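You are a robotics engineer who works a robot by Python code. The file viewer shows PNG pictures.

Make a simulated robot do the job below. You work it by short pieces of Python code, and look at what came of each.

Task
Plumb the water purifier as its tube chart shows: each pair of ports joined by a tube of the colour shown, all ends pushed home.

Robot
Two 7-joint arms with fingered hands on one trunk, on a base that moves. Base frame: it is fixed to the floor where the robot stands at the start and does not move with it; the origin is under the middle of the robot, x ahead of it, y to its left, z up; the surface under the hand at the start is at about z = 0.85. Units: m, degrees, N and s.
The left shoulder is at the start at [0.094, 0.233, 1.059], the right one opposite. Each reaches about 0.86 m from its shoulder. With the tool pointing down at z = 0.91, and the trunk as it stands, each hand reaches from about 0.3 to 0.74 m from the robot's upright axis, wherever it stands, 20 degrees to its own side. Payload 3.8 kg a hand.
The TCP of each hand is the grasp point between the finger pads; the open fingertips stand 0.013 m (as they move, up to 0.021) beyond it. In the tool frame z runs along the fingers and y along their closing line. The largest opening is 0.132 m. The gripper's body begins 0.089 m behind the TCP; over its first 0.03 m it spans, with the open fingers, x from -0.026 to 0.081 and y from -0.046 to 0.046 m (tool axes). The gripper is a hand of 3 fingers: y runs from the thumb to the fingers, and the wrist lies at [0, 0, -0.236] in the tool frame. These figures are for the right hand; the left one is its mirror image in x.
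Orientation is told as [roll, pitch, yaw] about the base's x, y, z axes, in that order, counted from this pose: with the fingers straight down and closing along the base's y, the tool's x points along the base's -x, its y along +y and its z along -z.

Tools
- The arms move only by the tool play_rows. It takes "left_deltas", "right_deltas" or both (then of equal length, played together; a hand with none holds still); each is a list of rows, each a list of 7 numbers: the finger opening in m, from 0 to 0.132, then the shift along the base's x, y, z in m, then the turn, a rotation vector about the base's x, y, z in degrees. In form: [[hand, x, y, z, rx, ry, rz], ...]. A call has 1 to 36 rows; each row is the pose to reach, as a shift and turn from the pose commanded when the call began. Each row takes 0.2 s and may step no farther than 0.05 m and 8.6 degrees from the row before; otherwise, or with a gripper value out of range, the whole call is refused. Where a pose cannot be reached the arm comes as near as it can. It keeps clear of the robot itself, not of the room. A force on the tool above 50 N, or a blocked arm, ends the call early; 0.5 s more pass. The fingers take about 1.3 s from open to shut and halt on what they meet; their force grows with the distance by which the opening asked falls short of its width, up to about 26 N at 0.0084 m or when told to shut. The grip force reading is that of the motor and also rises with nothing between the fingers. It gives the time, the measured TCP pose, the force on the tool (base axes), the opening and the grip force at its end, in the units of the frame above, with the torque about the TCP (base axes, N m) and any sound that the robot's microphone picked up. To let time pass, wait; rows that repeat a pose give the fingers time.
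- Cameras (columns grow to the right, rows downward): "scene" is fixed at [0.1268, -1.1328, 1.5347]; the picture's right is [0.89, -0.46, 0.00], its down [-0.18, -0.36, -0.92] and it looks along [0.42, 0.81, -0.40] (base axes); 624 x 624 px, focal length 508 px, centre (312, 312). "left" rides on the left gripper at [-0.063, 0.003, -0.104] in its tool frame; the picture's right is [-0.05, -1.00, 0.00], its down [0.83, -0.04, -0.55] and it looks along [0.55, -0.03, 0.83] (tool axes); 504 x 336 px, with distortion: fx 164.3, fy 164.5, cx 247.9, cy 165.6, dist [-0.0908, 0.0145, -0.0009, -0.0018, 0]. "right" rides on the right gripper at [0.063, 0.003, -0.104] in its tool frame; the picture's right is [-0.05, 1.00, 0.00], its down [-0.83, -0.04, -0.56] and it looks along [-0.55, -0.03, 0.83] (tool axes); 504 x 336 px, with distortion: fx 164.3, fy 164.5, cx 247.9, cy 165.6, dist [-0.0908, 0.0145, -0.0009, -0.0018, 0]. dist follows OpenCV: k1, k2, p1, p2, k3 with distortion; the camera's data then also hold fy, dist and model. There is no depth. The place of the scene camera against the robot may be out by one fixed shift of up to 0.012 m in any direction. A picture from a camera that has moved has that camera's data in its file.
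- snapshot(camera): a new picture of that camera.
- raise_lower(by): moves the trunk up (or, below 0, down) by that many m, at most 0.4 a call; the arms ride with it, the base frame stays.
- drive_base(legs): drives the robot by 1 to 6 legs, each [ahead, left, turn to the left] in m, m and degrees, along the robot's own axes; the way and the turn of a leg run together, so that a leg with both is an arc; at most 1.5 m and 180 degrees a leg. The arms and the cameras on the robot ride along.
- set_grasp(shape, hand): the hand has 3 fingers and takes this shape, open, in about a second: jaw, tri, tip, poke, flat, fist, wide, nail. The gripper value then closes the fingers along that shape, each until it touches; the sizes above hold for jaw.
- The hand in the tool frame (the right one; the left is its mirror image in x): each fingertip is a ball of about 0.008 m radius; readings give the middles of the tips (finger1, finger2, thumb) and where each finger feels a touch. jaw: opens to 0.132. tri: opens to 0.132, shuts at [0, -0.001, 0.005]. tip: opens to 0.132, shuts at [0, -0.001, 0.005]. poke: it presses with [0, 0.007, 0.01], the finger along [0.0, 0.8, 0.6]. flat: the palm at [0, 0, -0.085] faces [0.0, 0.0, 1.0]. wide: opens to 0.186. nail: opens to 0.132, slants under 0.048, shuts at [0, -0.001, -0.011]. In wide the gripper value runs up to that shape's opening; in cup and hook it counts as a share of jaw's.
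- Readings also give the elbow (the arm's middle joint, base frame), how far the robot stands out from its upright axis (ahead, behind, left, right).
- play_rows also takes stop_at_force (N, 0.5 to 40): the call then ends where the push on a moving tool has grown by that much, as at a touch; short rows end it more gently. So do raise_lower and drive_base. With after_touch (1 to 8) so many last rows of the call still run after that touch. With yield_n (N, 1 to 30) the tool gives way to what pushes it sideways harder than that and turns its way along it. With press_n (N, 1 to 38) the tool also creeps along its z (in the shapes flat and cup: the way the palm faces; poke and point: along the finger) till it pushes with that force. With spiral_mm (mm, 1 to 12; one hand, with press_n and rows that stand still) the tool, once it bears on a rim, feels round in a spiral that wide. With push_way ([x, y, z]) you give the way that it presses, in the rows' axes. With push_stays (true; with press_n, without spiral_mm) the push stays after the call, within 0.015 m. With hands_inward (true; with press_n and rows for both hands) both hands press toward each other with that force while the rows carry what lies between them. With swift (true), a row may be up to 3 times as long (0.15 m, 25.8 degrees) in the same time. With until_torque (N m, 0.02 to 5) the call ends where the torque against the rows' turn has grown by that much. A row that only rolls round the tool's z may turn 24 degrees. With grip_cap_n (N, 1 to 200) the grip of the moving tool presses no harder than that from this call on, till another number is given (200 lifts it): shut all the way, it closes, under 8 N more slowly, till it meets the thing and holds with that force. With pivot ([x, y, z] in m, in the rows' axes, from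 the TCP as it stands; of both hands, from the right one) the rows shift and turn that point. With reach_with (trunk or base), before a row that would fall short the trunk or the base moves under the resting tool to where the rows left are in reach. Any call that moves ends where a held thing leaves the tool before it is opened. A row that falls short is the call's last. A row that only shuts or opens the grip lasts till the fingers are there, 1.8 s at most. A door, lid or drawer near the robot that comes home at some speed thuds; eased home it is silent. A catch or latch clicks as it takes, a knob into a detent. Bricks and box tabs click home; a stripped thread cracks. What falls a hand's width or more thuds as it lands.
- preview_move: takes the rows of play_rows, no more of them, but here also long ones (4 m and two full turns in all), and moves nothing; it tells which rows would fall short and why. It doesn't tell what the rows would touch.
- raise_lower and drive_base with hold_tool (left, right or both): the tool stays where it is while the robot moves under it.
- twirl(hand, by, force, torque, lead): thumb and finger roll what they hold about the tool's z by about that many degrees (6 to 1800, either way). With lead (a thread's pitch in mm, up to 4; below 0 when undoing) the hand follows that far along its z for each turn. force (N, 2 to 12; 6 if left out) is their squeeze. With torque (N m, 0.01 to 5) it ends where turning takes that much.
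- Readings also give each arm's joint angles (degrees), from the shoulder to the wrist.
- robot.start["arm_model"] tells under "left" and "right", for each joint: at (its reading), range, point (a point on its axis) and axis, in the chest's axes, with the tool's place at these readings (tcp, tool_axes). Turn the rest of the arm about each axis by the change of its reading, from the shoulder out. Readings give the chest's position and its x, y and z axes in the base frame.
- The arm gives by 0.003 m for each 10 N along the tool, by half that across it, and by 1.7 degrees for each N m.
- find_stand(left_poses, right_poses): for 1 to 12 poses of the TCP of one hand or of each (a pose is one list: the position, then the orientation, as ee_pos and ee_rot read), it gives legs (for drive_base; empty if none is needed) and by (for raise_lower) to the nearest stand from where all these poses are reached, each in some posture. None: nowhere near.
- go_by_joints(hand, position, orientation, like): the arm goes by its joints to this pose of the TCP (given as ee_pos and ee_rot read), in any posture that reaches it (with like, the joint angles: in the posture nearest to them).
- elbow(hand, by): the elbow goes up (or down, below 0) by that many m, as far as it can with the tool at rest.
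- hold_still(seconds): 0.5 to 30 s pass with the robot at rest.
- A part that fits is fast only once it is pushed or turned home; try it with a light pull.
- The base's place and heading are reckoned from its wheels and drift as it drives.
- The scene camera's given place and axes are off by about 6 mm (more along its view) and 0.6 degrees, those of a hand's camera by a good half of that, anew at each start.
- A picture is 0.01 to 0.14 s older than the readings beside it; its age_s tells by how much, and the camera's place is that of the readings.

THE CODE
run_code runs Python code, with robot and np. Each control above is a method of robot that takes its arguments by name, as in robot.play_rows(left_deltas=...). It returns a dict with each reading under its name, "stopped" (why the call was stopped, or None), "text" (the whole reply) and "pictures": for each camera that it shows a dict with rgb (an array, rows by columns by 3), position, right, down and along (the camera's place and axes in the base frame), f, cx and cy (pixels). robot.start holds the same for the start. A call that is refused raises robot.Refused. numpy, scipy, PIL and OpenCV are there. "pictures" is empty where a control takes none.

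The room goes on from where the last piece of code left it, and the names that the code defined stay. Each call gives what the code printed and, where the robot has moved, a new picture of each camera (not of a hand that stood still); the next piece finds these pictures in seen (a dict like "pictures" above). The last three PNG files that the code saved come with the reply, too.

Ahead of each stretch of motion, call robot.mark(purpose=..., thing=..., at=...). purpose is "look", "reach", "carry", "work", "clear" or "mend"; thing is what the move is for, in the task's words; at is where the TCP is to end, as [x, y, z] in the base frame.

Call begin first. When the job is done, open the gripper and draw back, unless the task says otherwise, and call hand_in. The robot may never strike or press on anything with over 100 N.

Request:
begin()

```text
The code runs in /workdir/runs/start0.
clock: 0.0
left_ee_pos: [0.4391, -0.0121, 0.9883]
left_ee_rot: [0.0, 0.1, -0.1]
left_contact_force: [-0.5, 0.3, -0.4]
left_moment: [-0.02, -0.03, -0.01]
left_gripper_width: 0.1318
left_finger_force: 0.0
left_shape: jaw
left_fingertips: [[-0.0117, 0.0742, 0.005], [0.012, 0.0737, 0.0046], [0.0003, -0.0744, 0.0038]]
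left_joint angles: [127.3, 40.0, -60.8, 97.2, -75.2, 105.8, -0.9]
left_elbow: [0.4062, 0.2696, 1.1365]
right_ee_pos: [0.39, -0.4753, 0.9869]
right_ee_rot: [-0.1, -0.1, 0.0]
right_contact_force: [-0.3, 0.4, -0.7]
right_moment: [-0.02, 0.02, 0.01]
right_gripper_width: 0.1318
right_finger_force: 0.0
right_shape: jaw
right_fingertips: [[0.0126, 0.0734, 0.0054], [-0.0127, 0.0739, 0.005], [0.0003, -0.0752, 0.0035]]
right_joint angles: [18.9, 99.2, 38.7, 101.8, 103.8, -115.2, -66.4]
right_elbow: [0.1338, -0.5528, 1.0899]
trunk travel left (down, up): [-0.35, 0.132]
robot x, y, heading: [0.0001, 0.0001, -0.1]
stands out: [0.526, 0.28, 0.332, 0.619]
chest position: [0.0458, -0.0001, 1.0503]
chest axes: [[0.874, 0.0, -0.4859], [0.0, 1.0, 0.0], [0.4859, 0.0, 0.874]]
at 0 s; pictures: scene, right, left
```

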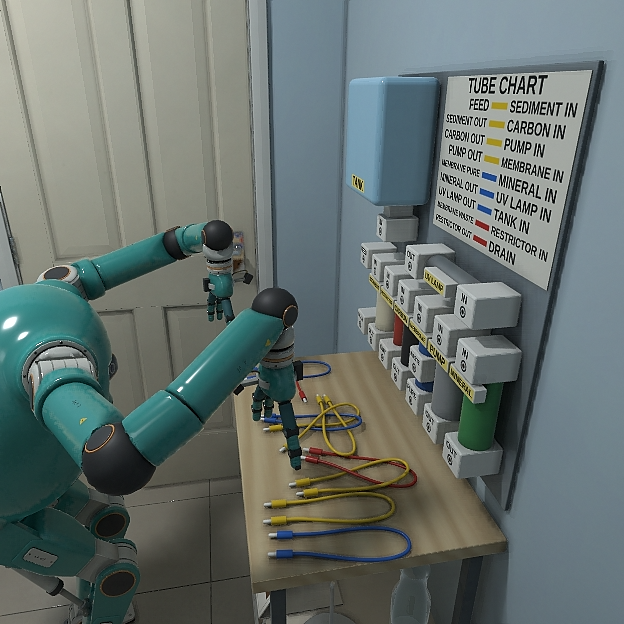

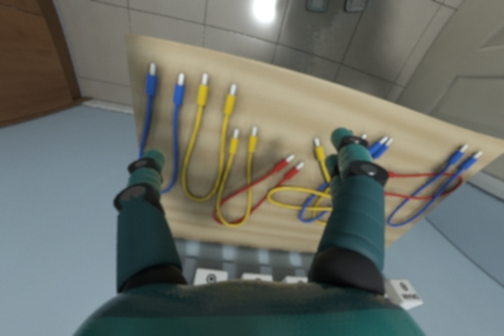

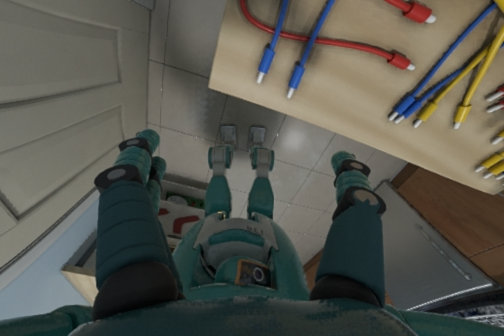

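```python
import json, cv2
from PIL import Image
print(robot.start.keys())
for k,v in robot.start['pictures'].items():
    print(k, {a:(b if a!='rgb' else b.shape) for a,b in v.items()})
print(robot.start['arm_model'])
def save(img,name,box=None,s=3):
    if box is not None:
        x0,y0,x1,y1=box
        img=img[y0:y1,x0:x1]
    im=cv2.resize(np.ascontiguousarray(img),None,fx=s,fy=s,interpolation=cv2.INTER_CUBIC)
    Image.fromarray(im).save(name)
P0=robot.start['pictures']
save(P0['scene']['rgb'],'a.png',(340,190,540,490),4)
save(P0['scene']['rgb'],'b.png',(420,50,610,300),4)
save(P0['scene']['rgb'],'c.png',(225,345,445,585),4)
import os; print(os.getcwd(), os.listdir('.'))
print([m for m in dir(robot) if not m.startswith('_')])
```

```text
dict_keys(['stopped', 'text', 'clock', 'left_ee_pos', 'left_ee_rot', 'left_contact_force', 'left_moment', 'left_gripper_width', 'left_finger_force', 'left_shape', 'left_fingertips', 'left_joint angles', 'left_elbow', 'right_ee_pos', 'right_ee_rot', 'right_contact_force', 'right_moment', 'right_gripper_width', 'right_finger_force', 'right_shape', 'right_fingertips', 'right_joint angles', 'right_elbow', 'trunk travel left (down, up)', 'robot x, y, heading', 'stands out', 'chest position', 'chest axes', 'pictures', 'arm_model'])
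scene {'position': array([ 0.1268, -1.1328,  1.5347]), 'right': array([ 0.8879, -0.46  ,  0.    ]), 'down': array([-0.1841, -0.3555, -0.9164]), 'along': array([ 0.4215,  0.8137, -0.4003]), 'f': 507.6, 'cx': 312.0, 'cy': 312.0, 'age_s': 0.04, 'rgb': (624, 624, 3)}
right {'position': array([ 0.3287, -0.4716,  1.0906]), 'right': array([ 5.080e-02,  9.987e-01, -7.000e-04]), 'down': array([ 0.8304, -0.042 ,  0.5555]), 'along': array([ 0.5547, -0.0288, -0.8315]), 'f': 164.3, 'cx': 247.9, 'cy': 165.6, 'fy': 164.5, 'dist': array([-0.0908,  0.0145, -0.0009, -0.0018,  0.    ]), 'model': 'radial', 'age_s': 0.032, 'rgb': (336, 504, 3)}
left {'position': array([ 0.5023, -0.0095,  1.0912]), 'right': array([ 5.350e-02, -9.985e-01,  2.000e-04]), 'down': array([-0.831 , -0.0445,  0.5545]), 'along': array([-0.5537, -0.0298, -0.8321]), 'f': 164.3, 'cx': 247.9, 'cy': 165.6, 'fy': 164.5, 'dist': array([-0.0908,  0.0145, -0.0009, -0.0018,  0.    ]), 'model': 'radial', 'age_s': 0.053, 'rgb': (336, 504, 3)}
{'left': {'at': [127.32, 39.96, -60.78, 97.21, -75.21, 105.77, -0.86], 'range': [[-66.0, 170.0], [-23.0, 147.0], [-147.0, 147.0], [2.0, 144.0], [-164.0, 164.0], [-115.0, 115.0], [-172.0, 172.0]], 'point': [[0.02, 0.1739, 0.0], [0.0362, 0.2332, 0.0313], [0.1072, 0.253, 0.094], [0.2718, 0.2712, 0.2501], [0.2819, 0.1821, 0.2936], [0.2578, -0.0126, 0.3431], [0.2846, -0.0126, 0.2951]], 'axis': [[0.0, -0.9553, -0.2955], [-0.6062, -0.235, 0.7598], [-0.7333, -0.2045, -0.6484], [0.6793, -0.2587, -0.6867], [0.1191, 0.9623, -0.2447], [0.8736, 0.0156, 0.4864], [-0.4865, 0.0, 0.8737]], 'slides': [False, False, False, False, False, False, False], 'tcp': [0.3728, -0.0126, 0.1367], 'tool_axes': [[-0.8737, -0.0006, -0.4865], [-0.0005, 1.0, -0.0003], [0.4865, 0.0, -0.8737]]}, 'right': {'at': [18.86, 99.19, 38.66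, 101.79, 103.77, -115.16, -66.41], 'range': [[-66.0, 170.0], [-23.0, 147.0], [-147.0, 147.0], [2.0, 144.0], [-164.0, 164.0], [-115.0, 115.0], [-172.0, 172.0]], 'point': [[0.02, -0.1739, 0.0], [0.0266, -0.2426, 0.001], [0.0309, -0.3379, 0.0172], [0.057, -0.5553, 0.0793], [0.111, -0.5483, 0.1629], [0.2158, -0.4749, 0.3196], [0.2426, -0.4749, 0.2716]], 'axis': [[0.0, -0.9553, 0.2955], [-0.9463, -0.0956, -0.3089], [0.045, -0.9849, 0.1669], [-0.8412, 0.0528, 0.5382], [0.5183, 0.3624, 0.7746], [0.35, -0.9163, 0.1946], [0.4859, 0.0, -0.874]], 'slides': [False, False, False, False, False, False, False], 'tcp': [0.3307, -0.4749, 0.1131], 'tool_axes': [[-0.874, -0.0002, -0.4859], [-0.0002, 1.0, -0.0001], [0.4859, 0.0, -0.874]]}}
/workdir/runs/start0 ['now.json', '.link', '.new', 'a.png', '.mark', 'c.png', '.shown', 'printed.txt', 'pics', 'b.png']
['Refused', 'start']
at 0 s; pictures: a.png, b.png, c.png
```

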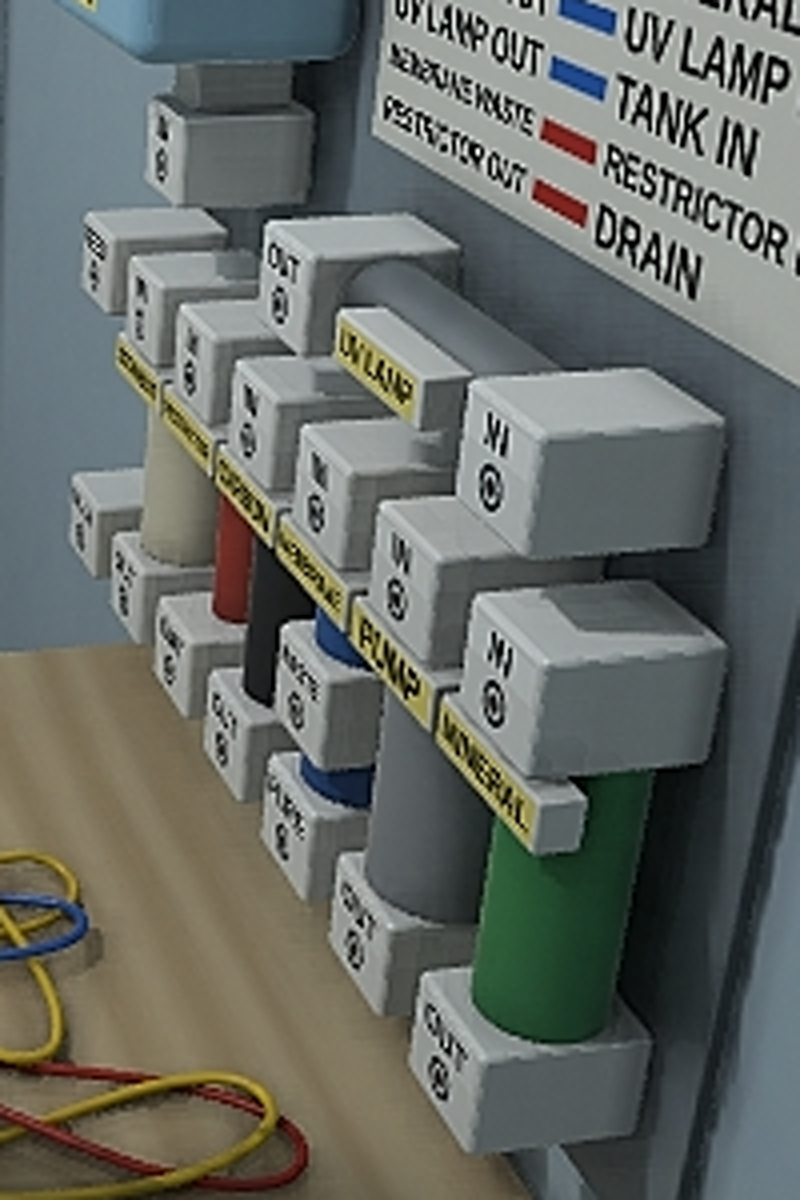

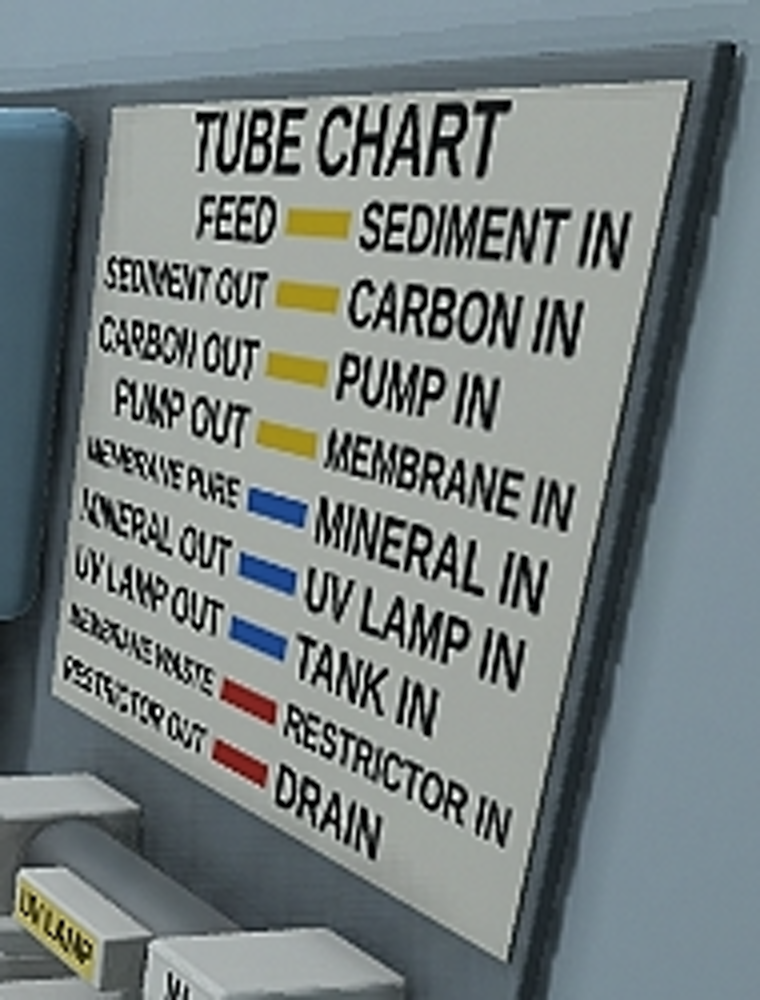

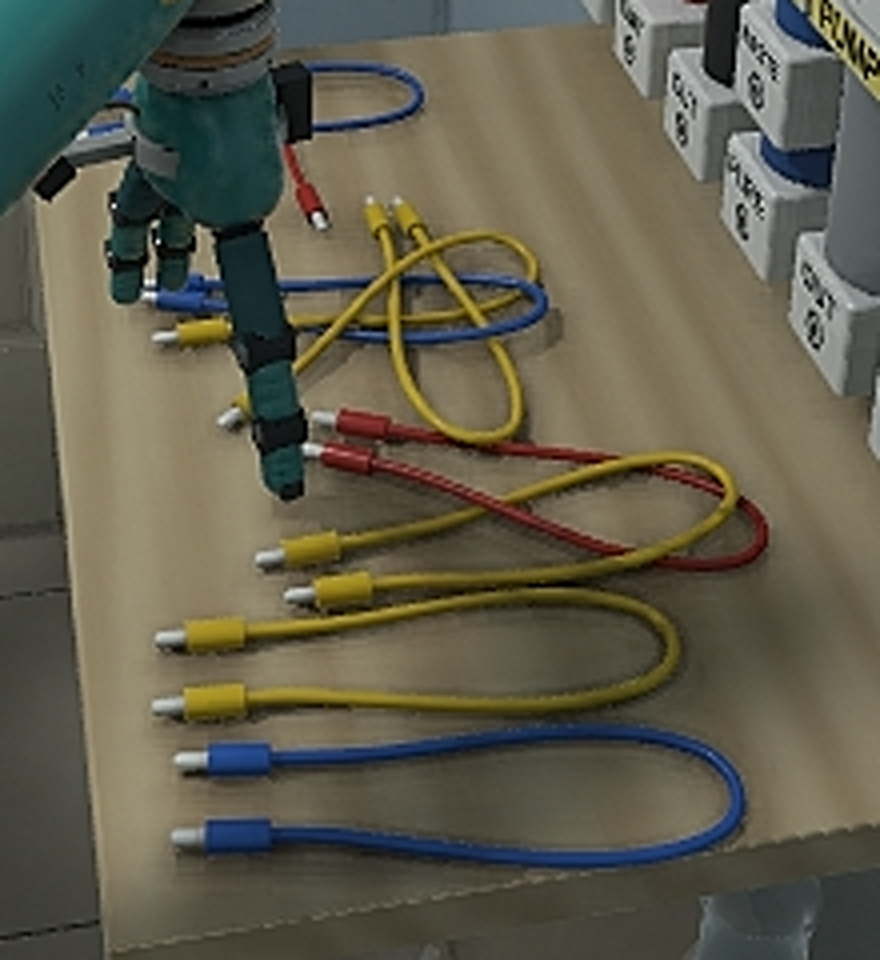

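```python
save(P0['right']['rgb'],'a.png',None,3)
save(P0['left']['rgb'],'b.png',None,3)
print(robot.start['text'])
```

```text
clock: 0.0
left_ee_pos: [0.4391, -0.0121, 0.9883]
left_ee_rot: [0.0, 0.1, -0.1]
left_contact_force: [-0.5, 0.3, -0.4]
left_moment: [-0.02, -0.03, -0.01]
left_gripper_width: 0.1318
left_finger_force: 0.0
left_shape: jaw
left_fingertips: [[-0.0117, 0.0742, 0.005], [0.012, 0.0737, 0.0046], [0.0003, -0.0744, 0.0038]]
left_joint angles: [127.3, 40.0, -60.8, 97.2, -75.2, 105.8, -0.9]
left_elbow: [0.4062, 0.2696, 1.1365]
right_ee_pos: [0.39, -0.4753, 0.9869]
right_ee_rot: [-0.1, -0.1, 0.0]
right_contact_force: [-0.3, 0.4, -0.7]
right_moment: [-0.02, 0.02, 0.01]
right_gripper_width: 0.1318
right_finger_force: 0.0
right_shape: jaw
right_fingertips: [[0.0126, 0.0734, 0.0054], [-0.0127, 0.0739, 0.005], [0.0003, -0.0752, 0.0035]]
right_joint angles: [18.9, 99.2, 38.7, 101.8, 103.8, -115.2, -66.4]
right_elbow: [0.1338, -0.5528, 1.0899]
trunk travel left (down, up): [-0.35, 0.132]
robot x, y, heading: [0.0001, 0.0001, -0.1]
stands out: [0.526, 0.28, 0.332, 0.619]
chest position: [0.0458, -0.0001, 1.0503]
chest axes: [[0.874, 0.0, -0.4859], [0.0, 1.0, 0.0], [0.4859, 0.0, 0.874]]
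at 0 s; pictures: a.png, b.png
```

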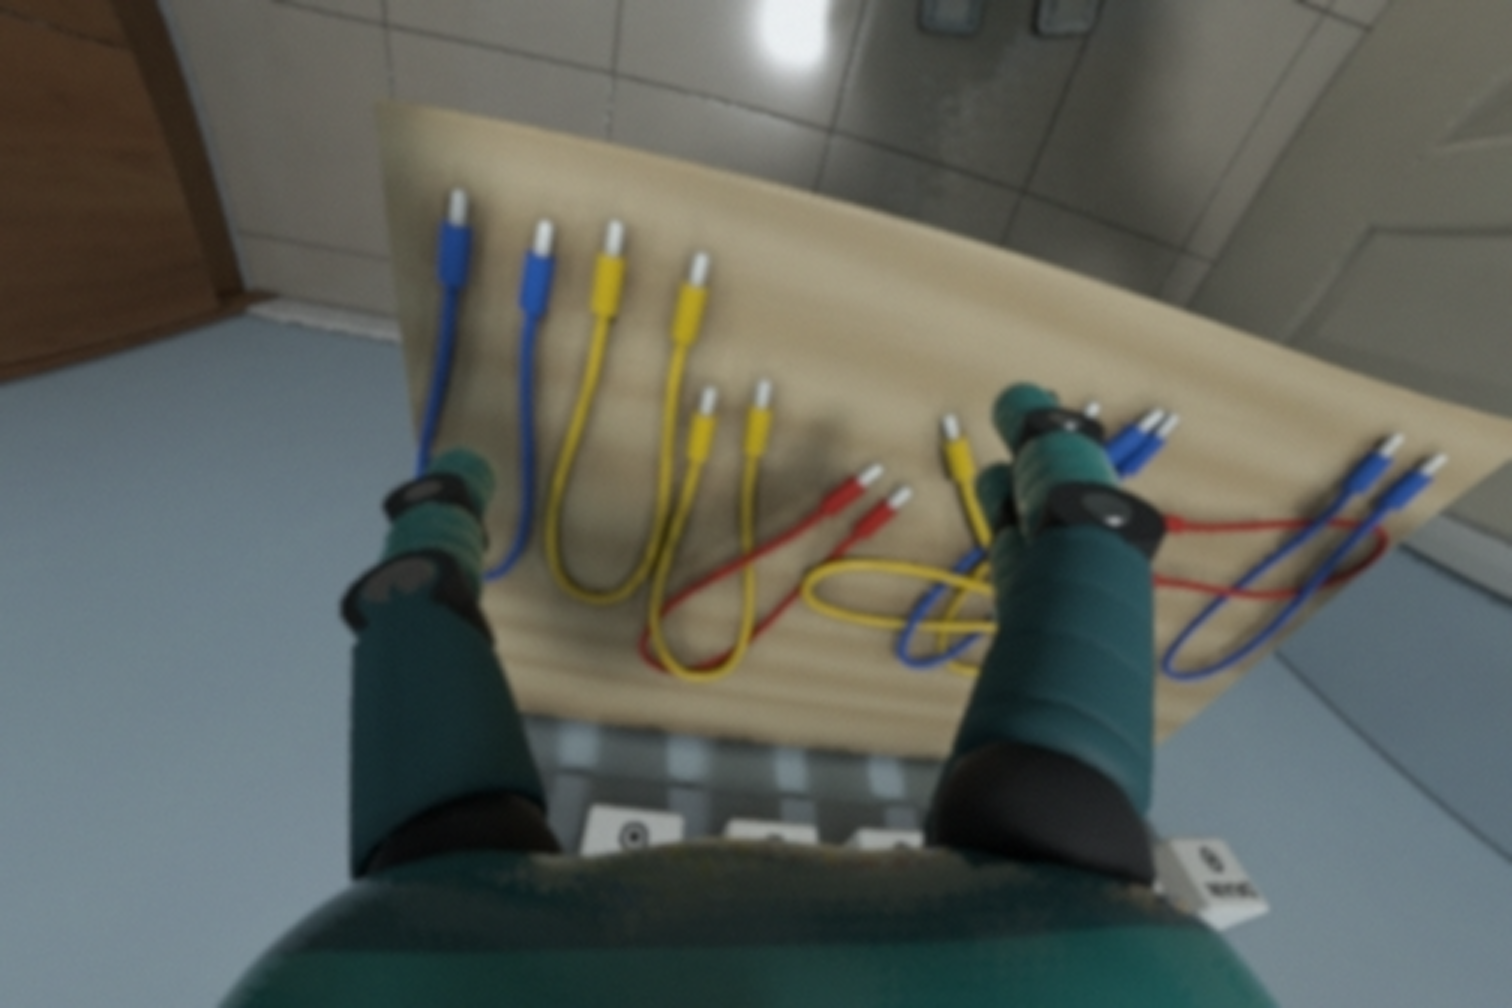

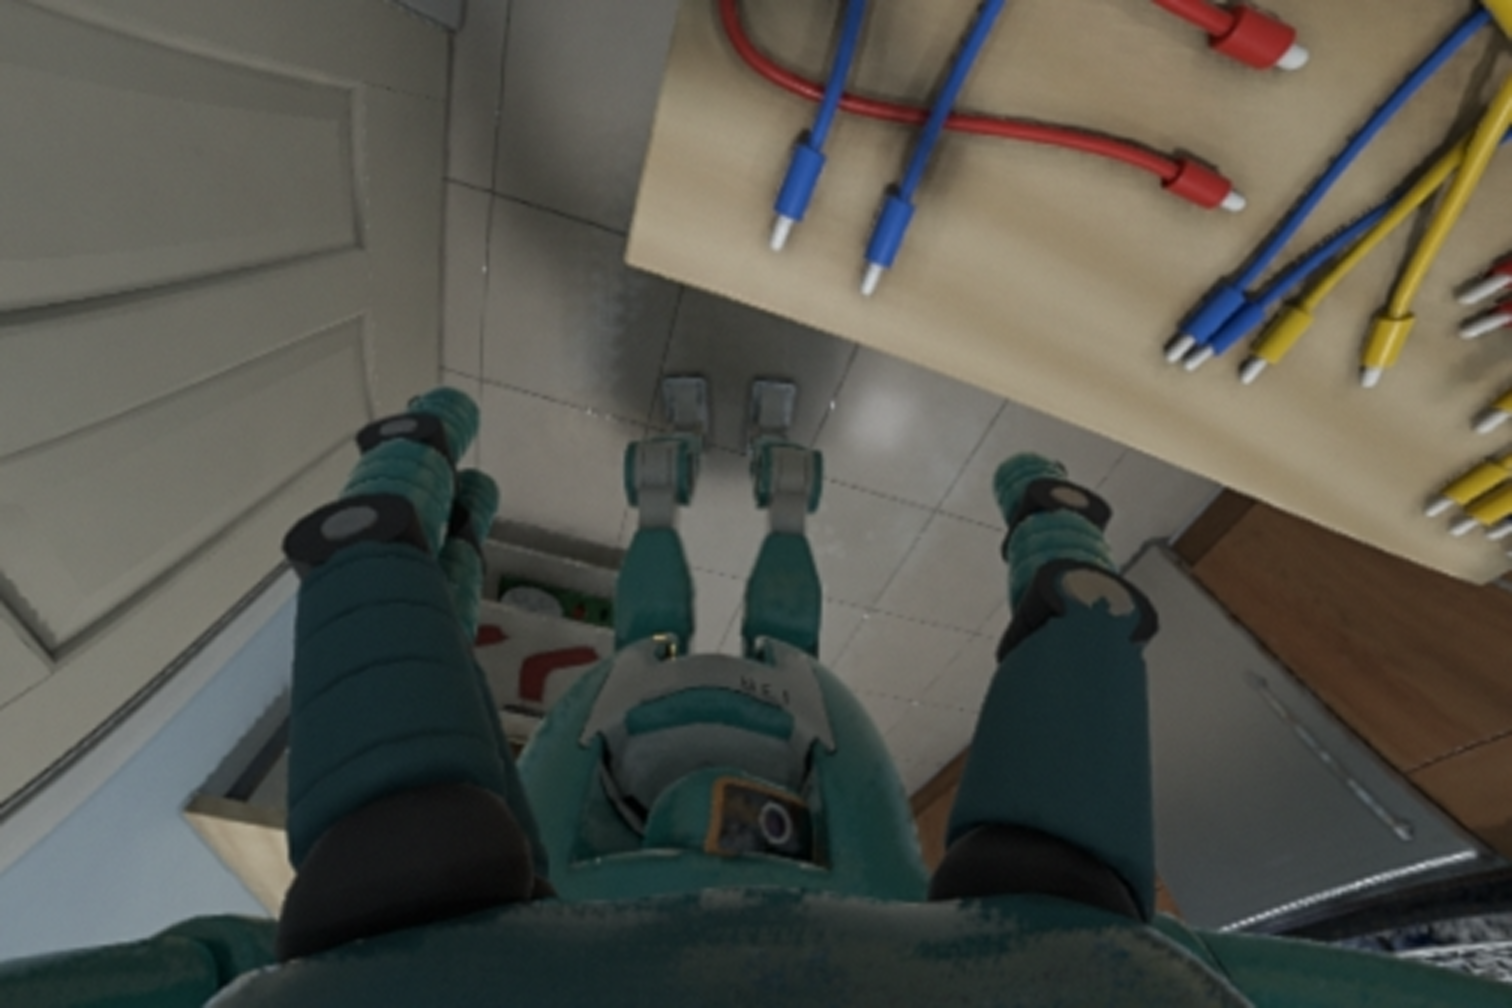

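```python
lib = r'''
import numpy as np, cv2
from PIL import Image, ImageDraw
from scipy.spatial.transform import Rotation as Ro
np.set_printoptions(precision=4, suppress=True, linewidth=160)
def K_(c):
    return np.array([[c['f'],0,c['cx']],[0,c.get('fy',c['f']),c['cy']],[0,0,1.]])
def Rc(c): return np.array([c['right'],c['down'],c['along']]).T
def undist(c,u,v):
    xd=(u-c['cx'])/c['f']; yd=(v-c['cy'])/c.get('fy',c['f'])
    if 'dist' not in c: return xd,yd
    k1,k2,p1,p2,k3=c['dist']
    x,y=xd,yd
    for i in range(100):
        r2=x*x+y*y; k=1+k1*r2+k2*r2*r2+k3*r2**3
        dx=2*p1*x*y+p2*(r2+2*x*x); dy=p1*(r2+2*y*y)+2*p2*x*y
        x=(xd-dx)/k; y=(yd-dy)/k
    return x,y
def ray(c,u,v):
    x,y=undist(c,u,v)
    d=Rc(c)@np.array([x,y,1.]); return np.array(c['position'],float), d/np.linalg.norm(d)
def proj(c,p):
    p=np.atleast_2d(np.array(p,float))
    q=(p-c['position'])@Rc(c)
    x=q[:,0]/q[:,2]; y=q[:,1]/q[:,2]
    if 'dist' in c:
        k1,k2,p1,p2,k3=c['dist']
        r2=x*x+y*y; k=1+k1*r2+k2*r2*r2+k3*r2**3
        x,y=x*k+2*p1*x*y+p2*(r2+2*x*x), y*k+p1*(r2+2*y*y)+2*p2*x*y
    o=np.stack([x*c['f']+c['cx'], y*c.get('fy',c['f'])+c['cy']],1)
    return o[0] if len(o)==1 else o
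def onplane(c,u,v,p0,n):
    o,d=ray(c,u,v); n=np.array(n,float)
    return o+d*((np.array(p0)-o)@n)/(d@n)
def onz(c,u,v,z): return onplane(c,u,v,[0,0,z],[0,0,1])
def tri(*obs):
    A=np.zeros((3,3)); b=np.zeros(3); rs=[]
    for c,u,v in obs:
        o,d=ray(c,u,v); M=np.eye(3)-np.outer(d,d); A+=M; b+=M@o; rs.append((o,M))
    p=np.linalg.solve(A,b)
    return p,[round(float(np.linalg.norm(M@(p-o))),4) for o,M in rs]
def save(img,name,box=None,s=3,grid=0):
    x0=y0=0
    if box is not None:
        x0,y0,x1,y1=[int(t) for t in box]
        x0=max(x0,0); y0=max(y0,0)
        img=img[y0:y1,x0:x1]
    im=cv2.resize(np.ascontiguousarray(img),None,fx=s,fy=s,interpolation=cv2.INTER_CUBIC)
    I=Image.fromarray(im)
    if grid:
        d=ImageDraw.Draw(I)
        for x in range(-(-x0//grid)*grid,x0+img.shape[1],grid):
            X=(x-x0+.5)*s-.5; d.line([X,0,X,8],fill=(255,0,255)); d.text((X+2,8),str(x),fill=(255,0,255))
        for y in range(-(-y0//grid)*grid,y0+img.shape[0],grid):
            Y=(y-y0+.5)*s-.5; d.line([0,Y,8,Y],fill=(255,0,255)); d.text((10,Y-5),str(y),fill=(255,0,255))
    I.save(name)
'''
open('lib.py','w').write(lib); exec(lib)
S,Rr,L=P0['scene'],P0['right'],P0['left']
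def sc(x,y,x0=225,y0=345,s=4): return (S,x0+(x+.5)/s-.5,y0+(y+.5)/s-.5)
def h(c,x,y,s=3): return (c,(x+.5)/s-.5,(y+.5)/s-.5)
print('table corner', tri(sc(107,948),h(Rr,378,100)))
print('b1 tip', tri(sc(172,838),h(Rr,458,190)))
print('b1 tip', tri(sc(175,761),h(Rr,545,221)))
print('y1 tip', tri(sc(153,706),h(Rr,617,222)))
print('y1 tip', tri(sc(155,639),h(Rr,702,253)))
print('y2 tip', tri(sc(285,596),h(Rr,710,388)))
print('y2 tip', tri(sc(255,562),h(Rr,765,380)))
print('y3 tip', tri(sc(219,424),h(Rr,948,415),h(L,1370,385)))
print('y3 tip', tri(sc(152,339),h(Rr,1096,405),h(L,1244,380)))
print('b3', tri(h(Rr,1400,437),h(L,868,293)))
print('b3', tri(h(Rr,1443,457),h(L,776,248)))
print('b2', tri(h(Rr,1160,412),h(L,1188,367)))
print('b2', tri(h(Rr,1177,417),h(L,1170,360)))
def pa(x,y): return sc(x,y,340,190)
print('min out', tri(pa(439,1080),h(Rr,634,836)))
print('drain', tri(pa(80,534),h(Rr,1211,859)))
for p in [(107,948),(880,825)]: print(onz(*sc(*p),0.85))
print(onz(*h(L,626,262),0.85),onz(*h(L,1480,583),0.85),onz(*h(L,680,0),0.85))
print(onz(S,507,541,0.85),onz(S,252,583,0.85))
```

```text
table corner (array([ 0.2908, -0.6142,  0.8586]), [0.002, 0.002])
b1 tip (array([ 0.327 , -0.5874,  0.868 ]), [0.0036, 0.0036])
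b1 tip (array([ 0.3419, -0.5542,  0.8691]), [0.0041, 0.0041])
y1 tip (array([ 0.3445, -0.5245,  0.8705]), [0.0041, 0.0041])
y1 tip (array([ 0.3586, -0.4914,  0.872 ]), [0.0046, 0.0046])
y2 tip (array([ 0.42  , -0.493 ,  0.8685]), [0.0059, 0.0059])
y2 tip (array([ 0.4174, -0.4667,  0.868 ]), [0.0058, 0.0058])
y3 tip (array([ 0.4432, -0.3669,  0.8595]), [0.0091, 0.0069, 0.0035])
y3 tip (array([ 0.4401, -0.2845,  0.8587]), [0.0092, 0.0068, 0.0039])
b3 (array([ 0.4623, -0.0701,  0.8517]), [0.0022, 0.0022])
b3 (array([ 0.4788, -0.0259,  0.8505]), [0.0025, 0.0025])
b2 (array([ 0.4405, -0.2479,  0.8546]), [0.0008, 0.0008])
b2 (array([ 0.4435, -0.2357,  0.8544]), [0.0012, 0.0012])
min out (array([ 0.7006, -0.5789,  0.9308]), [0.0204, 0.0204])
drain (array([ 0.8126, -0.0913,  0.9571]), [0.0033, 0.0033])
[ 0.2948 -0.6081  0.85  ]
[ 0.5935 -0.6995  0.85  ]
[0.4673 0.0425 0.85  ] [ 0.2902 -0.6132  0.85  ] [0.5618 0.0173 0.85  ]
[ 0.6986 -0.7318  0.85  ] [ 0.2948 -0.6107  0.85  ]
at 0 s; pictures: none, as the robot has not moved
```

```python
a0=np.radians(-15.5)
def frame(a):
    return np.array([[np.cos(a),-np.sin(a),0],[np.sin(a),np.cos(a),0],[0,0,1]])
W=frame(a0)
pix=dict(tank_in=(160,167),uv_out=(280,305),uv_in=(490,490),feed=(95,277),sed_in=(140,326),res_in=(189,379),car_in=(248,441),mem_in=(316,514),pump_in=(397,601),min_in=(494,706),
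 waste=(296,711),drain=(80,534),sed_out=(122,597),res_out=(169,670),car_out=(221,750),pure=(284,845),pump_out=(355,950),min_out=(439,1080))
for u0 in (0.80,0.807):
  print(u0)
  for k,p in pix.items():
    q=onplane(*pa(*p),W[:,0]*u0,W[:,0]); print(k,W.T@q, q, proj(Rr,q)*3+1 if q[2]<1 else '')
for k,px in [('min_out',(634,836)),('pump_out',(634,836)),('pure',(634,836))]:
    print(k,tri(pa(*pix[k]),h(Rr,*px)))
# plug sizes
z=0.857
for pts in [[(172,838),(205,837),(270,836)],[(175,761),(208,760),(270,759)],[(153,706),(184,705),(245,703)]]:
    q=[onz(*sc(*p),z) for p in pts]; print([W.T@t for t in q],np.linalg.norm(q[0]-q[1]),np.linalg.norm(q[2]-q[1]))
for pts in [[(776,248),(790,215),(811,145)],[(868,293),(879,259),(901,198)]]:
    q=[onz(*h(L,*p),z) for p in pts]; print([W.T@t for t in q],np.linalg.norm(q[0]-q[1]),np.linalg.norm(q[2]-q[1]))
print('dia',np.linalg.norm(onz(*h(L,783,172),z)-onz(*h(L,816,184),z)))
path=[(172,838),(270,836),(400,845),(500,857),(600,860),(690,850),(730,825),(738,795),(720,762),(680,742),(600,732),(500,738),(400,752),(270,759),(175,761)]
q=np.array([onz(*sc(*p),0.855) for p in path]); print('len',np.linalg.norm(np.diff(q,axis=0),axis=1).sum())
path=[(153,706),(245,703),(350,698),(450,704),(550,705),(630,693),(668,668),(672,645),(650,615),(600,599),(540,595),(450,607),(350,622),(245,631),(155,639)]
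q=np.array([onz(*sc(*p),0.855) for p in path]); print('len',np.linalg.norm(np.diff(q,axis=0),axis=1).sum())
# rectified views
def rect(c,o,ex,ey,w,hh,res):
    xs=np.arange(int(w/res))*res; ys=np.arange(int(hh/res))*res
    X,Y=np.meshgrid(xs,ys); Pn=o+X[...,None]*ex+Y[...,None]*ey
    Pf=Pn.reshape(-1,3); uv=proj(c,Pf); q=(Pf-c['position'])@Rc(c)
    bad=(q[:,2]<=0.01)|((q[:,0]**2+q[:,1]**2)>(q[:,2]*2.6)**2)
    uv[bad]=-100
    uv=uv.reshape(X.shape+(2,)).astype(np.float32)
    return cv2.remap(np.ascontiguousarray(c['rgb']),uv[...,0],uv[...,1],cv2.INTER_CUBIC)
im=rect(S,W@np.array([0.805,0.2,1.3]),-W[:,1],-W[:,2],0.7,0.42,0.0005); Image.fromarray(im).save('a.png')
im=rect(S,W@np.array([0.9,0.2,0.856]),-W[:,1],-W[:,0],0.8,0.5,0.0006); Image.fromarray(im).save('b.png')
im=rect(Rr,W@np.array([0.9,0.2,0.856]),-W[:,1],-W[:,0],0.8,0.5,0.0006); Image.fromarray(im).save('c.png')
```

```text
0.8
tank_in [ 0.8    -0.0058  1.247 ] [ 0.7693 -0.2194  1.247 ] 
uv_out [ 0.8    -0.1866  1.2254] [ 0.721  -0.3936  1.2254] 
uv_in [ 0.8    -0.4021  1.2205] [ 0.6635 -0.6012  1.2205] 
feed [0.8    0.1027 1.1495] [ 0.7983 -0.1149  1.1495] 
sed_in [0.8    0.0137 1.1472] [ 0.7746 -0.2006  1.1472] 
res_in [ 0.8    -0.0713  1.1453] [ 0.7518 -0.2825  1.1453] 
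car_in [ 0.8    -0.1602  1.1442] [ 0.7281 -0.3681  1.1442] 
mem_in [ 0.8    -0.2482  1.1424] [ 0.7046 -0.453   1.1424] 
pump_in [ 0.8    -0.3371  1.1405] [ 0.6808 -0.5387  1.1405] 
min_in [ 0.8    -0.426   1.1383] [ 0.657  -0.6243  1.1383] 
waste [ 0.8    -0.2461  1.0352] [ 0.7051 -0.451   1.0352] 
drain [0.8    0.1115 0.969 ] [ 0.8007 -0.1063  0.969 ] [1216.7728  873.978 ]
sed_out [0.8    0.021  0.9667] [ 0.7765 -0.1936  0.9667] [1128.3109  870.8653]
res_out [ 0.8    -0.0686  0.963 ] [ 0.7526 -0.2799  0.963 ] [1030.3595  865.0631]
car_out [ 0.8    -0.1554  0.9599] [ 0.7294 -0.3636  0.9599] [924.7032 857.698 ]
pure [ 0.8    -0.2465  0.9575] [ 0.705  -0.4513  0.9575] [802.1907 847.538 ]
pump_out [ 0.8    -0.3343  0.9563] [ 0.6816 -0.5359  0.9563] [673.9347 834.5252]
min_out [ 0.8    -0.4229  0.9525] [ 0.6579 -0.6213  0.9525] [538.711  812.0457]
0.807
tank_in [0.807  0.0138 1.2417] [ 0.7813 -0.2024  1.2417] 
uv_out [ 0.807  -0.1704  1.2196] [ 0.7321 -0.3798  1.2196] 
uv_in [ 0.807  -0.3898  1.2146] [ 0.6735 -0.5913  1.2146] 
feed [0.807  0.1243 1.1423] [ 0.8109 -0.0959  1.1423] 
sed_in [0.807  0.0337 1.14  ] [ 0.7867 -0.1832  1.14  ] 
res_in [ 0.807  -0.0529  1.138 ] [ 0.7635 -0.2666  1.138 ] 
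car_in [ 0.807  -0.1434  1.1369] [ 0.7393 -0.3539  1.1369] 
mem_in [ 0.807  -0.2331  1.135 ] [ 0.7154 -0.4403  1.135 ] 
pump_in [ 0.807  -0.3237  1.1331] [ 0.6912 -0.5276  1.1331] 
min_in [ 0.807  -0.4143  1.1309] [ 0.6669 -0.6149  1.1309] 
waste [ 0.807  -0.231   1.0258] [ 0.7159 -0.4383  1.0258] 
drain [0.807  0.1333 0.9584] [ 0.8133 -0.0872  0.9584] [1220.8083  863.1967]
sed_out [0.807  0.0411 0.9561] [ 0.7886 -0.1761  0.9561] [1134.8271  859.7974]
res_out [ 0.807  -0.0501  0.9524] [ 0.7643 -0.264   0.9524] [1039.734  853.797]
car_out [ 0.807  -0.1386  0.9491] [ 0.7406 -0.3492  0.9491] [937.2766 846.3746]
pure [ 0.807  -0.2314  0.9468] [ 0.7158 -0.4386  0.9468] [818.4733 836.3864]
pump_out [ 0.807  -0.3208  0.9455] [ 0.6919 -0.5247  0.9455] [693.8783 823.8248]
min_out [ 0.807  -0.411   0.9416] [ 0.6678 -0.6118  0.9416] [561.8675 802.2593]
min_out (array([ 0.7006, -0.5789,  0.9308]), [0.0204, 0.0204])
pump_out (array([ 0.6635, -0.5552,  0.9689]), [0.005, 0.005])
pure (array([ 0.6295, -0.5373,  1.0017]), [0.025, 0.025])
[array([ 0.4766, -0.4687,  0.857 ]), array([ 0.4895, -0.4709,  0.857 ]), array([ 0.515 , -0.4758,  0.857 ])] 0.013130337516024888 0.02590822949705479
[array([ 0.4827, -0.4309,  0.857 ]), array([ 0.4962, -0.4332,  0.857 ]), array([ 0.5215, -0.438 ,  0.857 ])] 0.013698936008856858 0.025782299353740924
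[array([ 0.4773, -0.3997,  0.857 ]), array([ 0.4903, -0.4019,  0.857 ]), array([ 0.5161, -0.4062,  0.857 ])] 0.013272210338728496 0.026161240992986612
[array([0.4664, 0.1038, 0.857 ]), array([0.4806, 0.1027, 0.857 ]), array([0.5074, 0.1039, 0.857 ])] 0.014226341287782215 0.026836580418729036
[array([0.4625, 0.0577, 0.857 ]), array([0.4774, 0.0593, 0.857 ]), array([0.5025, 0.0611, 0.857 ])] 0.014945360756337081 0.02518838589852412
dia 0.014392821943615585
len 0.4937715097797217
len 0.49218495656907807
at 0 s; pictures: a.png, b.png, c.png
```

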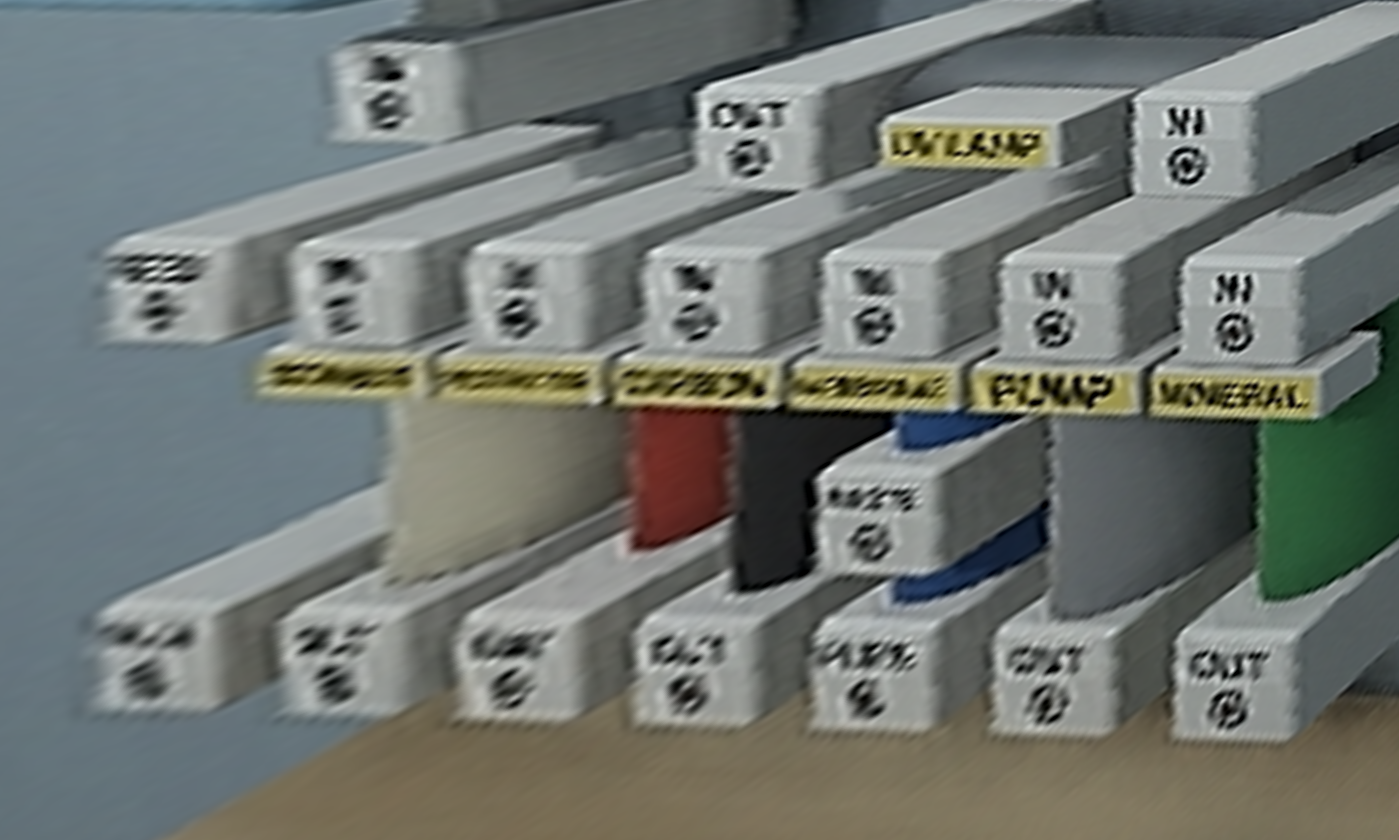

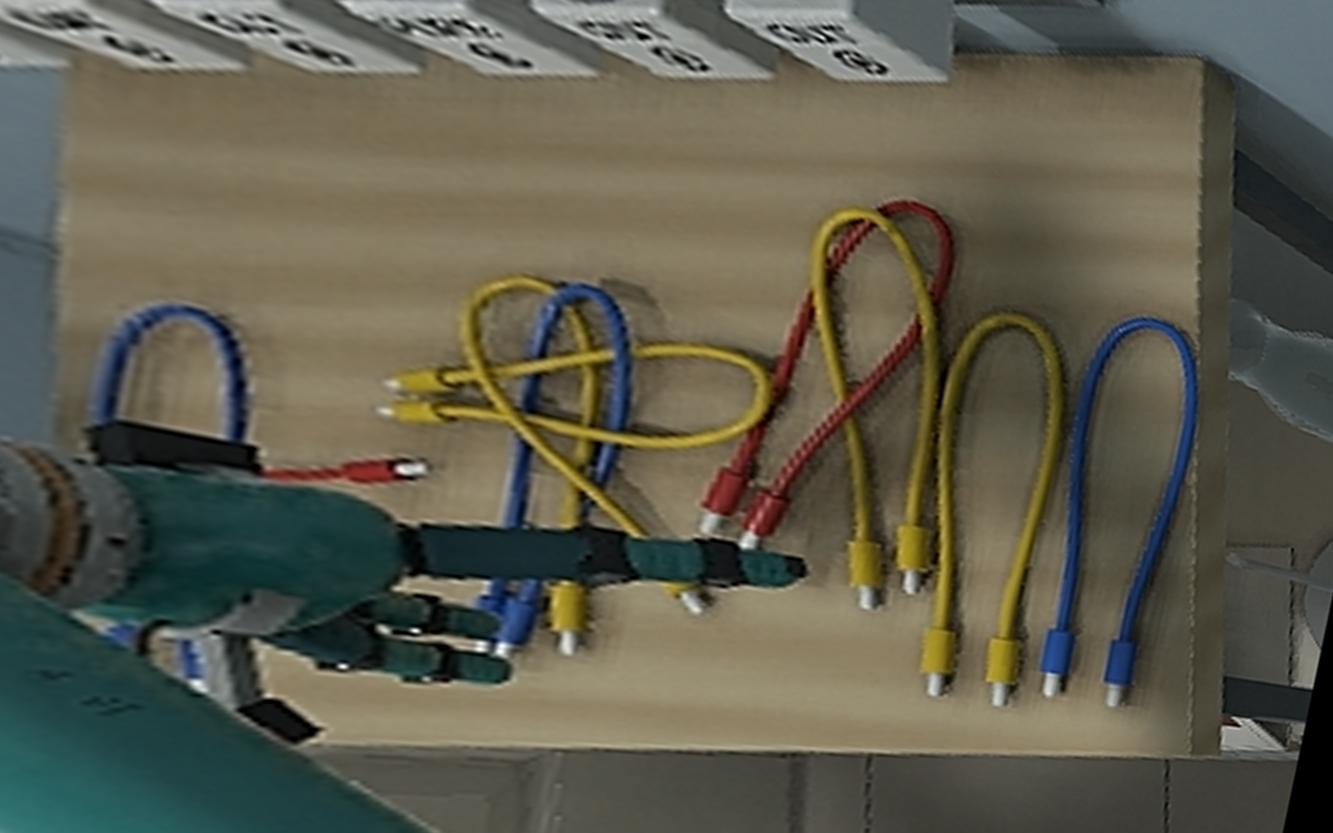

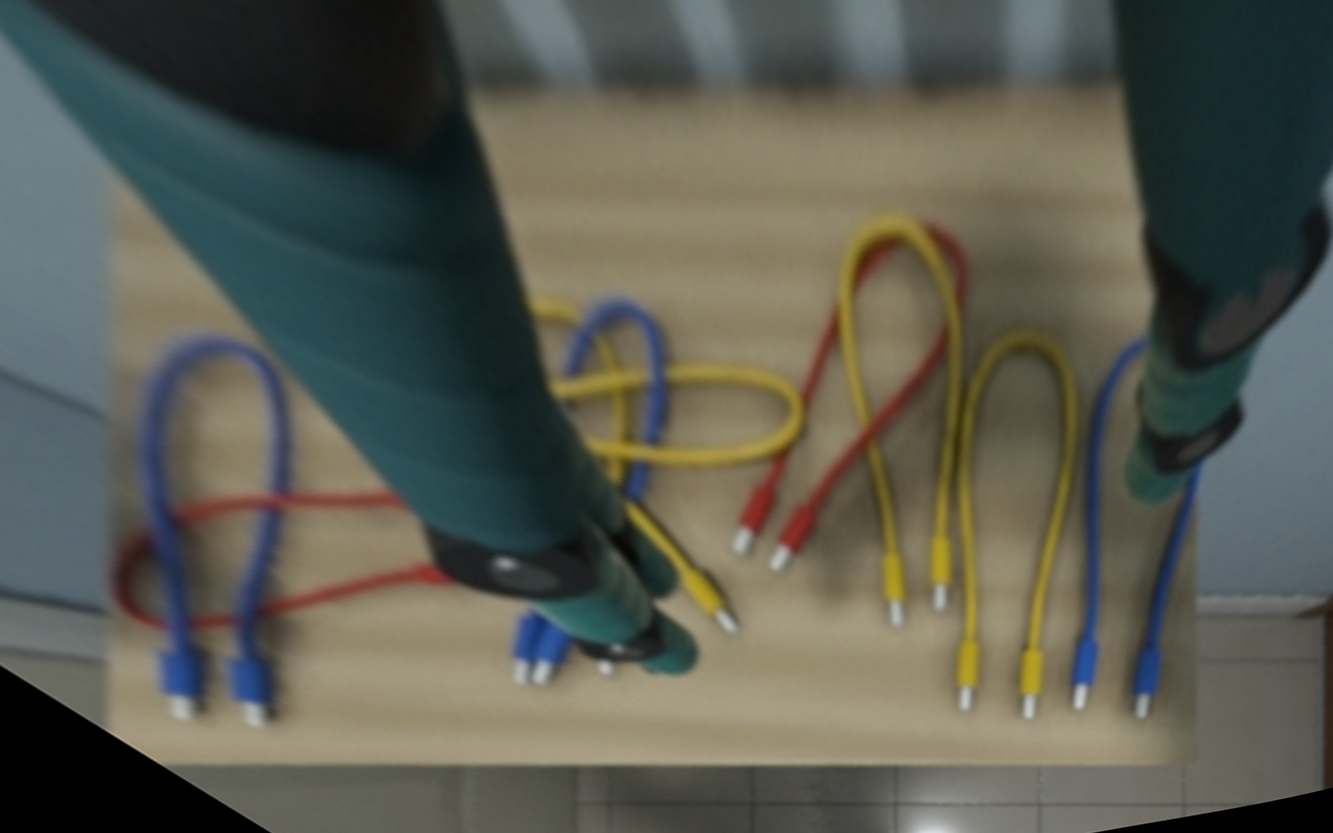

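```python
lib2 = r'''
from scipy.optimize import least_squares
AM=robot.start['arm_model']
R0=np.diag([-1.,1,-1])
def rpy2R(r): return Ro.from_euler('xyz',r,degrees=True).as_matrix()@R0
def R2rpy(R): return Ro.from_matrix(R@R0.T).as_euler('xyz',degrees=True)
def rod(a,t):
    K=np.array([[0,-a[2],a[1]],[a[2],0,-a[0]],[-a[1],a[0],0]]); return np.eye(3)+np.sin(t)*K+(1-np.cos(t))*K@K
ARM={}
for hd in ('left','right'):
    m=AM[hd]; ax=np.array(m['axis']); ax/=np.linalg.norm(ax,axis=1)[:,None]
    ARM[hd]=dict(at=np.array(m['at']),rng=np.array(m['range']),pt=np.array(m['point']),ax=ax,tcp=np.array(m['tcp']),T=Ro.from_matrix(np.array(m['tool_axes']).T).as_matrix())
def fk(hd,q,chest):
    m=ARM[hd]; R=chest[1].copy(); t=chest[0].copy(); pts=[]; axs=[]
    for i in range(7):
        p=R@m['pt'][i]+t; a=R@m['ax'][i]; pts.append(p); axs.append(a)
        Q=rod(a,np.radians(q[i]-m['at'][i])); R=Q@R; t=Q@(t-p)+p
    return R@m['tcp']+t, R@m['T'], np.array(pts), np.array(axs)
def ik(hd,p,R,chest,q0,it=60,center=0.0,marg=2):
    m=ARM[hd]; q=np.array(q0,float); lo=m['rng'][:,0]+marg; hi=m['rng'][:,1]-marg
    for k in range(it):
        P,T,pts,axs=fk(hd,q,chest)
        e=np.r_[p-P,0.25*Ro.from_matrix(R@T.T).as_rotvec()]
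        if np.linalg.norm(e)<2e-4 and (center==0 or k>15): break
        J=np.vstack([np.cross(axs,P-pts).T,0.25*axs.T])
        free=np.ones(7,bool)
        for rep in range(3):
            Jf=J*free; Ji=Jf.T@np.linalg.inv(Jf@Jf.T+2e-4*np.eye(6)); dq=Ji@e
            if center:
                x=(q-(lo+hi)/2)/((hi-lo)/2); g=-center*x**5
                dq=dq+(np.eye(7)-Ji@Jf)@(g*free)
            bl=((q<=lo+1e-6)&(dq<0))|((q>=hi-1e-6)&(dq>0))
            if not (bl&free).any(): break
            free&=~bl
        dq=np.degrees(dq); s=np.abs(dq).max()
        if s>20: dq*=20/s
        q=np.clip(q+dq,lo,hi)
    P,T,pts,axs=fk(hd,q,chest)
    err=np.linalg.norm(np.r_[p-P,0.25*Ro.from_matrix(R@T.T).as_rotvec()])
    return q,err
def margin(hd,q):
    r=ARM[hd]['rng']; return float(np.minimum(q-r[:,0],r[:,1]-q).min())
def sols(hd,p,R,chest,n=20,seed=0):
    rg=np.random.default_rng(seed); r=ARM[hd]['rng']; out=[]
    for i in range(n):
        q,e=ik(hd,p,R,chest,rg.uniform(r[:,0]*0.8,r[:,1]*0.8),center=0.3)
        if e<2e-3: out.append(q)
    return sorted(out,key=lambda q:-margin(hd,q))
def chest_of(r): return np.array(r['chest position'],float),Ro.from_matrix(np.array(r['chest axes']).T).as_matrix()
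def toolR(hd,d,t,roll=0):
    d=np.array(d,float); d/=np.linalg.norm(d); up=np.array([0,0,1.]); up=up-d*(up@d); up/=np.linalg.norm(up)
    up=rod(d,np.radians(roll))@up
    t=np.radians(t); z=-np.cos(t)*up+np.sin(t)*d; x=np.cos(t)*d+np.sin(t)*up
    if hd=='right': x=-x
    return np.array([x,np.cross(z,x),z]).T
'''
open('lib2.py','w').write(lib2); exec(lib2)
ch0=chest_of(robot.start)
for hd in ('left','right'):
    P,T,pts,axs=fk(hd,robot.start[hd+'_joint angles'],ch0); print(P,R2rpy(T)); print(pts)
U,V,Z=W.T
def pose6(p,R): return list(map(float,np.r_[p,R2rpy(R)]))
ports0={k:onplane(*pa(*p),W[:,0]*0.803,W[:,0]) for k,p in pix.items()}
rp=[pose6(ports0[k]-0.013*U,toolR('right',U,28)) for k in ['min_out','min_in','uv_in','car_in','car_out','uv_out']]+[pose6(W@np.array([0.5,v,0.86]),toolR('right',-U,28)) for v in (-0.47,-0.2)]
lp=[pose6(ports0[k]-0.013*U,toolR('left',U,28)) for k in ['drain','feed','tank_in','res_in','res_out']]+[pose6(W@np.array([0.5,v,0.86]),toolR('left',-U,28)) for v in (0.1,-0.13)]
print(robot.find_stand(right_poses=rp)['text'])
print(robot.find_stand(left_poses=lp)['text'])
print(robot.find_stand(left_poses=lp,right_poses=rp)['text'])
```

```text
[ 0.4382 -0.0123  0.9885] [ 0.0423 -0.0119  0.0482]
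[[ 0.0633  0.1738  1.0406]
 [ 0.0926  0.2331  1.0601]
 [ 0.1852  0.253   1.0803]
 [ 0.4049  0.2713  1.1367]
 [ 0.4349  0.1823  1.1698]
 [ 0.4381 -0.0124  1.2248]
 [ 0.4382 -0.0124  1.1698]]
[ 0.3897 -0.4748  0.9889] [ 0.0052 -0.0305  0.0409]
[[ 0.0633 -0.174   1.0406]
 [ 0.0695 -0.2427  1.0382]
 [ 0.0812 -0.338   1.0503]
 [ 0.1342 -0.5554  1.092 ]
 [ 0.2219 -0.5483  1.1389]
 [ 0.3895 -0.4749  1.2252]
 [ 0.3897 -0.4749  1.1702]]
legs: [[0.075, -0.15, 0.0], [0.0, 0.0, 15.0]]
by: 0.1
legs: [[0.075, -0.225, 0.0], [0.0, 0.0, -30.0]]
by: 0.1
legs: None
by: None
at 0 s; pictures: scene
```

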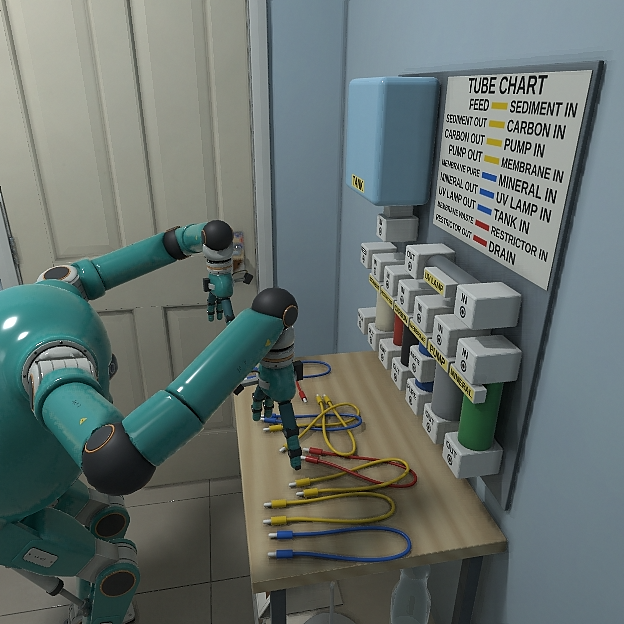

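```python
robot.mark(purpose='reach',thing='tubes on the table',at=[0.39,-0.475,1.11])
r=robot.raise_lower(by=0.125)
print(r['text'])
```

```text
clock: 2.7
left_ee_pos: [0.4392, -0.0117, 1.1117]
left_ee_rot: [0.1, 0.0, 0.0]
left_contact_force: [0.0, -0.2, 0.7]
left_moment: [0.0, 0.06, -0.04]
left_gripper_width: 0.1318
left_finger_force: 0.0
left_shape: jaw
left_fingertips: [[-0.0117, 0.0742, 0.005], [0.012, 0.0737, 0.0046], [0.0003, -0.0744, 0.0038]]
left_joint angles: [108.4, 33.1, -63.1, 84.5, -78.4, 103.5, -12.7]
left_elbow: [0.3449, 0.2616, 1.2753]
right_ee_pos: [0.3894, -0.4762, 1.1126]
right_ee_rot: [-0.1, -0.1, -0.1]
right_contact_force: [-1.3, -0.5, 0.6]
right_moment: [-0.01, 0.0, 0.0]
right_gripper_width: 0.1318
right_finger_force: 0.1
right_shape: jaw
right_fingertips: [[0.0126, 0.0734, 0.0054], [-0.0127, 0.0739, 0.005], [0.0003, -0.0752, 0.0035]]
right_joint angles: [-12.5, 129.0, 18.3, 89.6, 127.2, -83.4, -82.4]
right_elbow: [0.0916, -0.4874, 1.3642]
trunk travel left (down, up): [-0.475, 0.007]
robot x, y, heading: [0.0001, 0.0001, -0.1]
stands out: [0.526, 0.28, 0.327, 0.561]
chest position: [-0.01, -0.0, 1.1767]
chest axes: [[0.9867, 0.0, -0.1625], [0.0, 1.0, 0.0], [0.1625, 0.0, 0.9867]]
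at 3 s; pictures: scene, right, left
```

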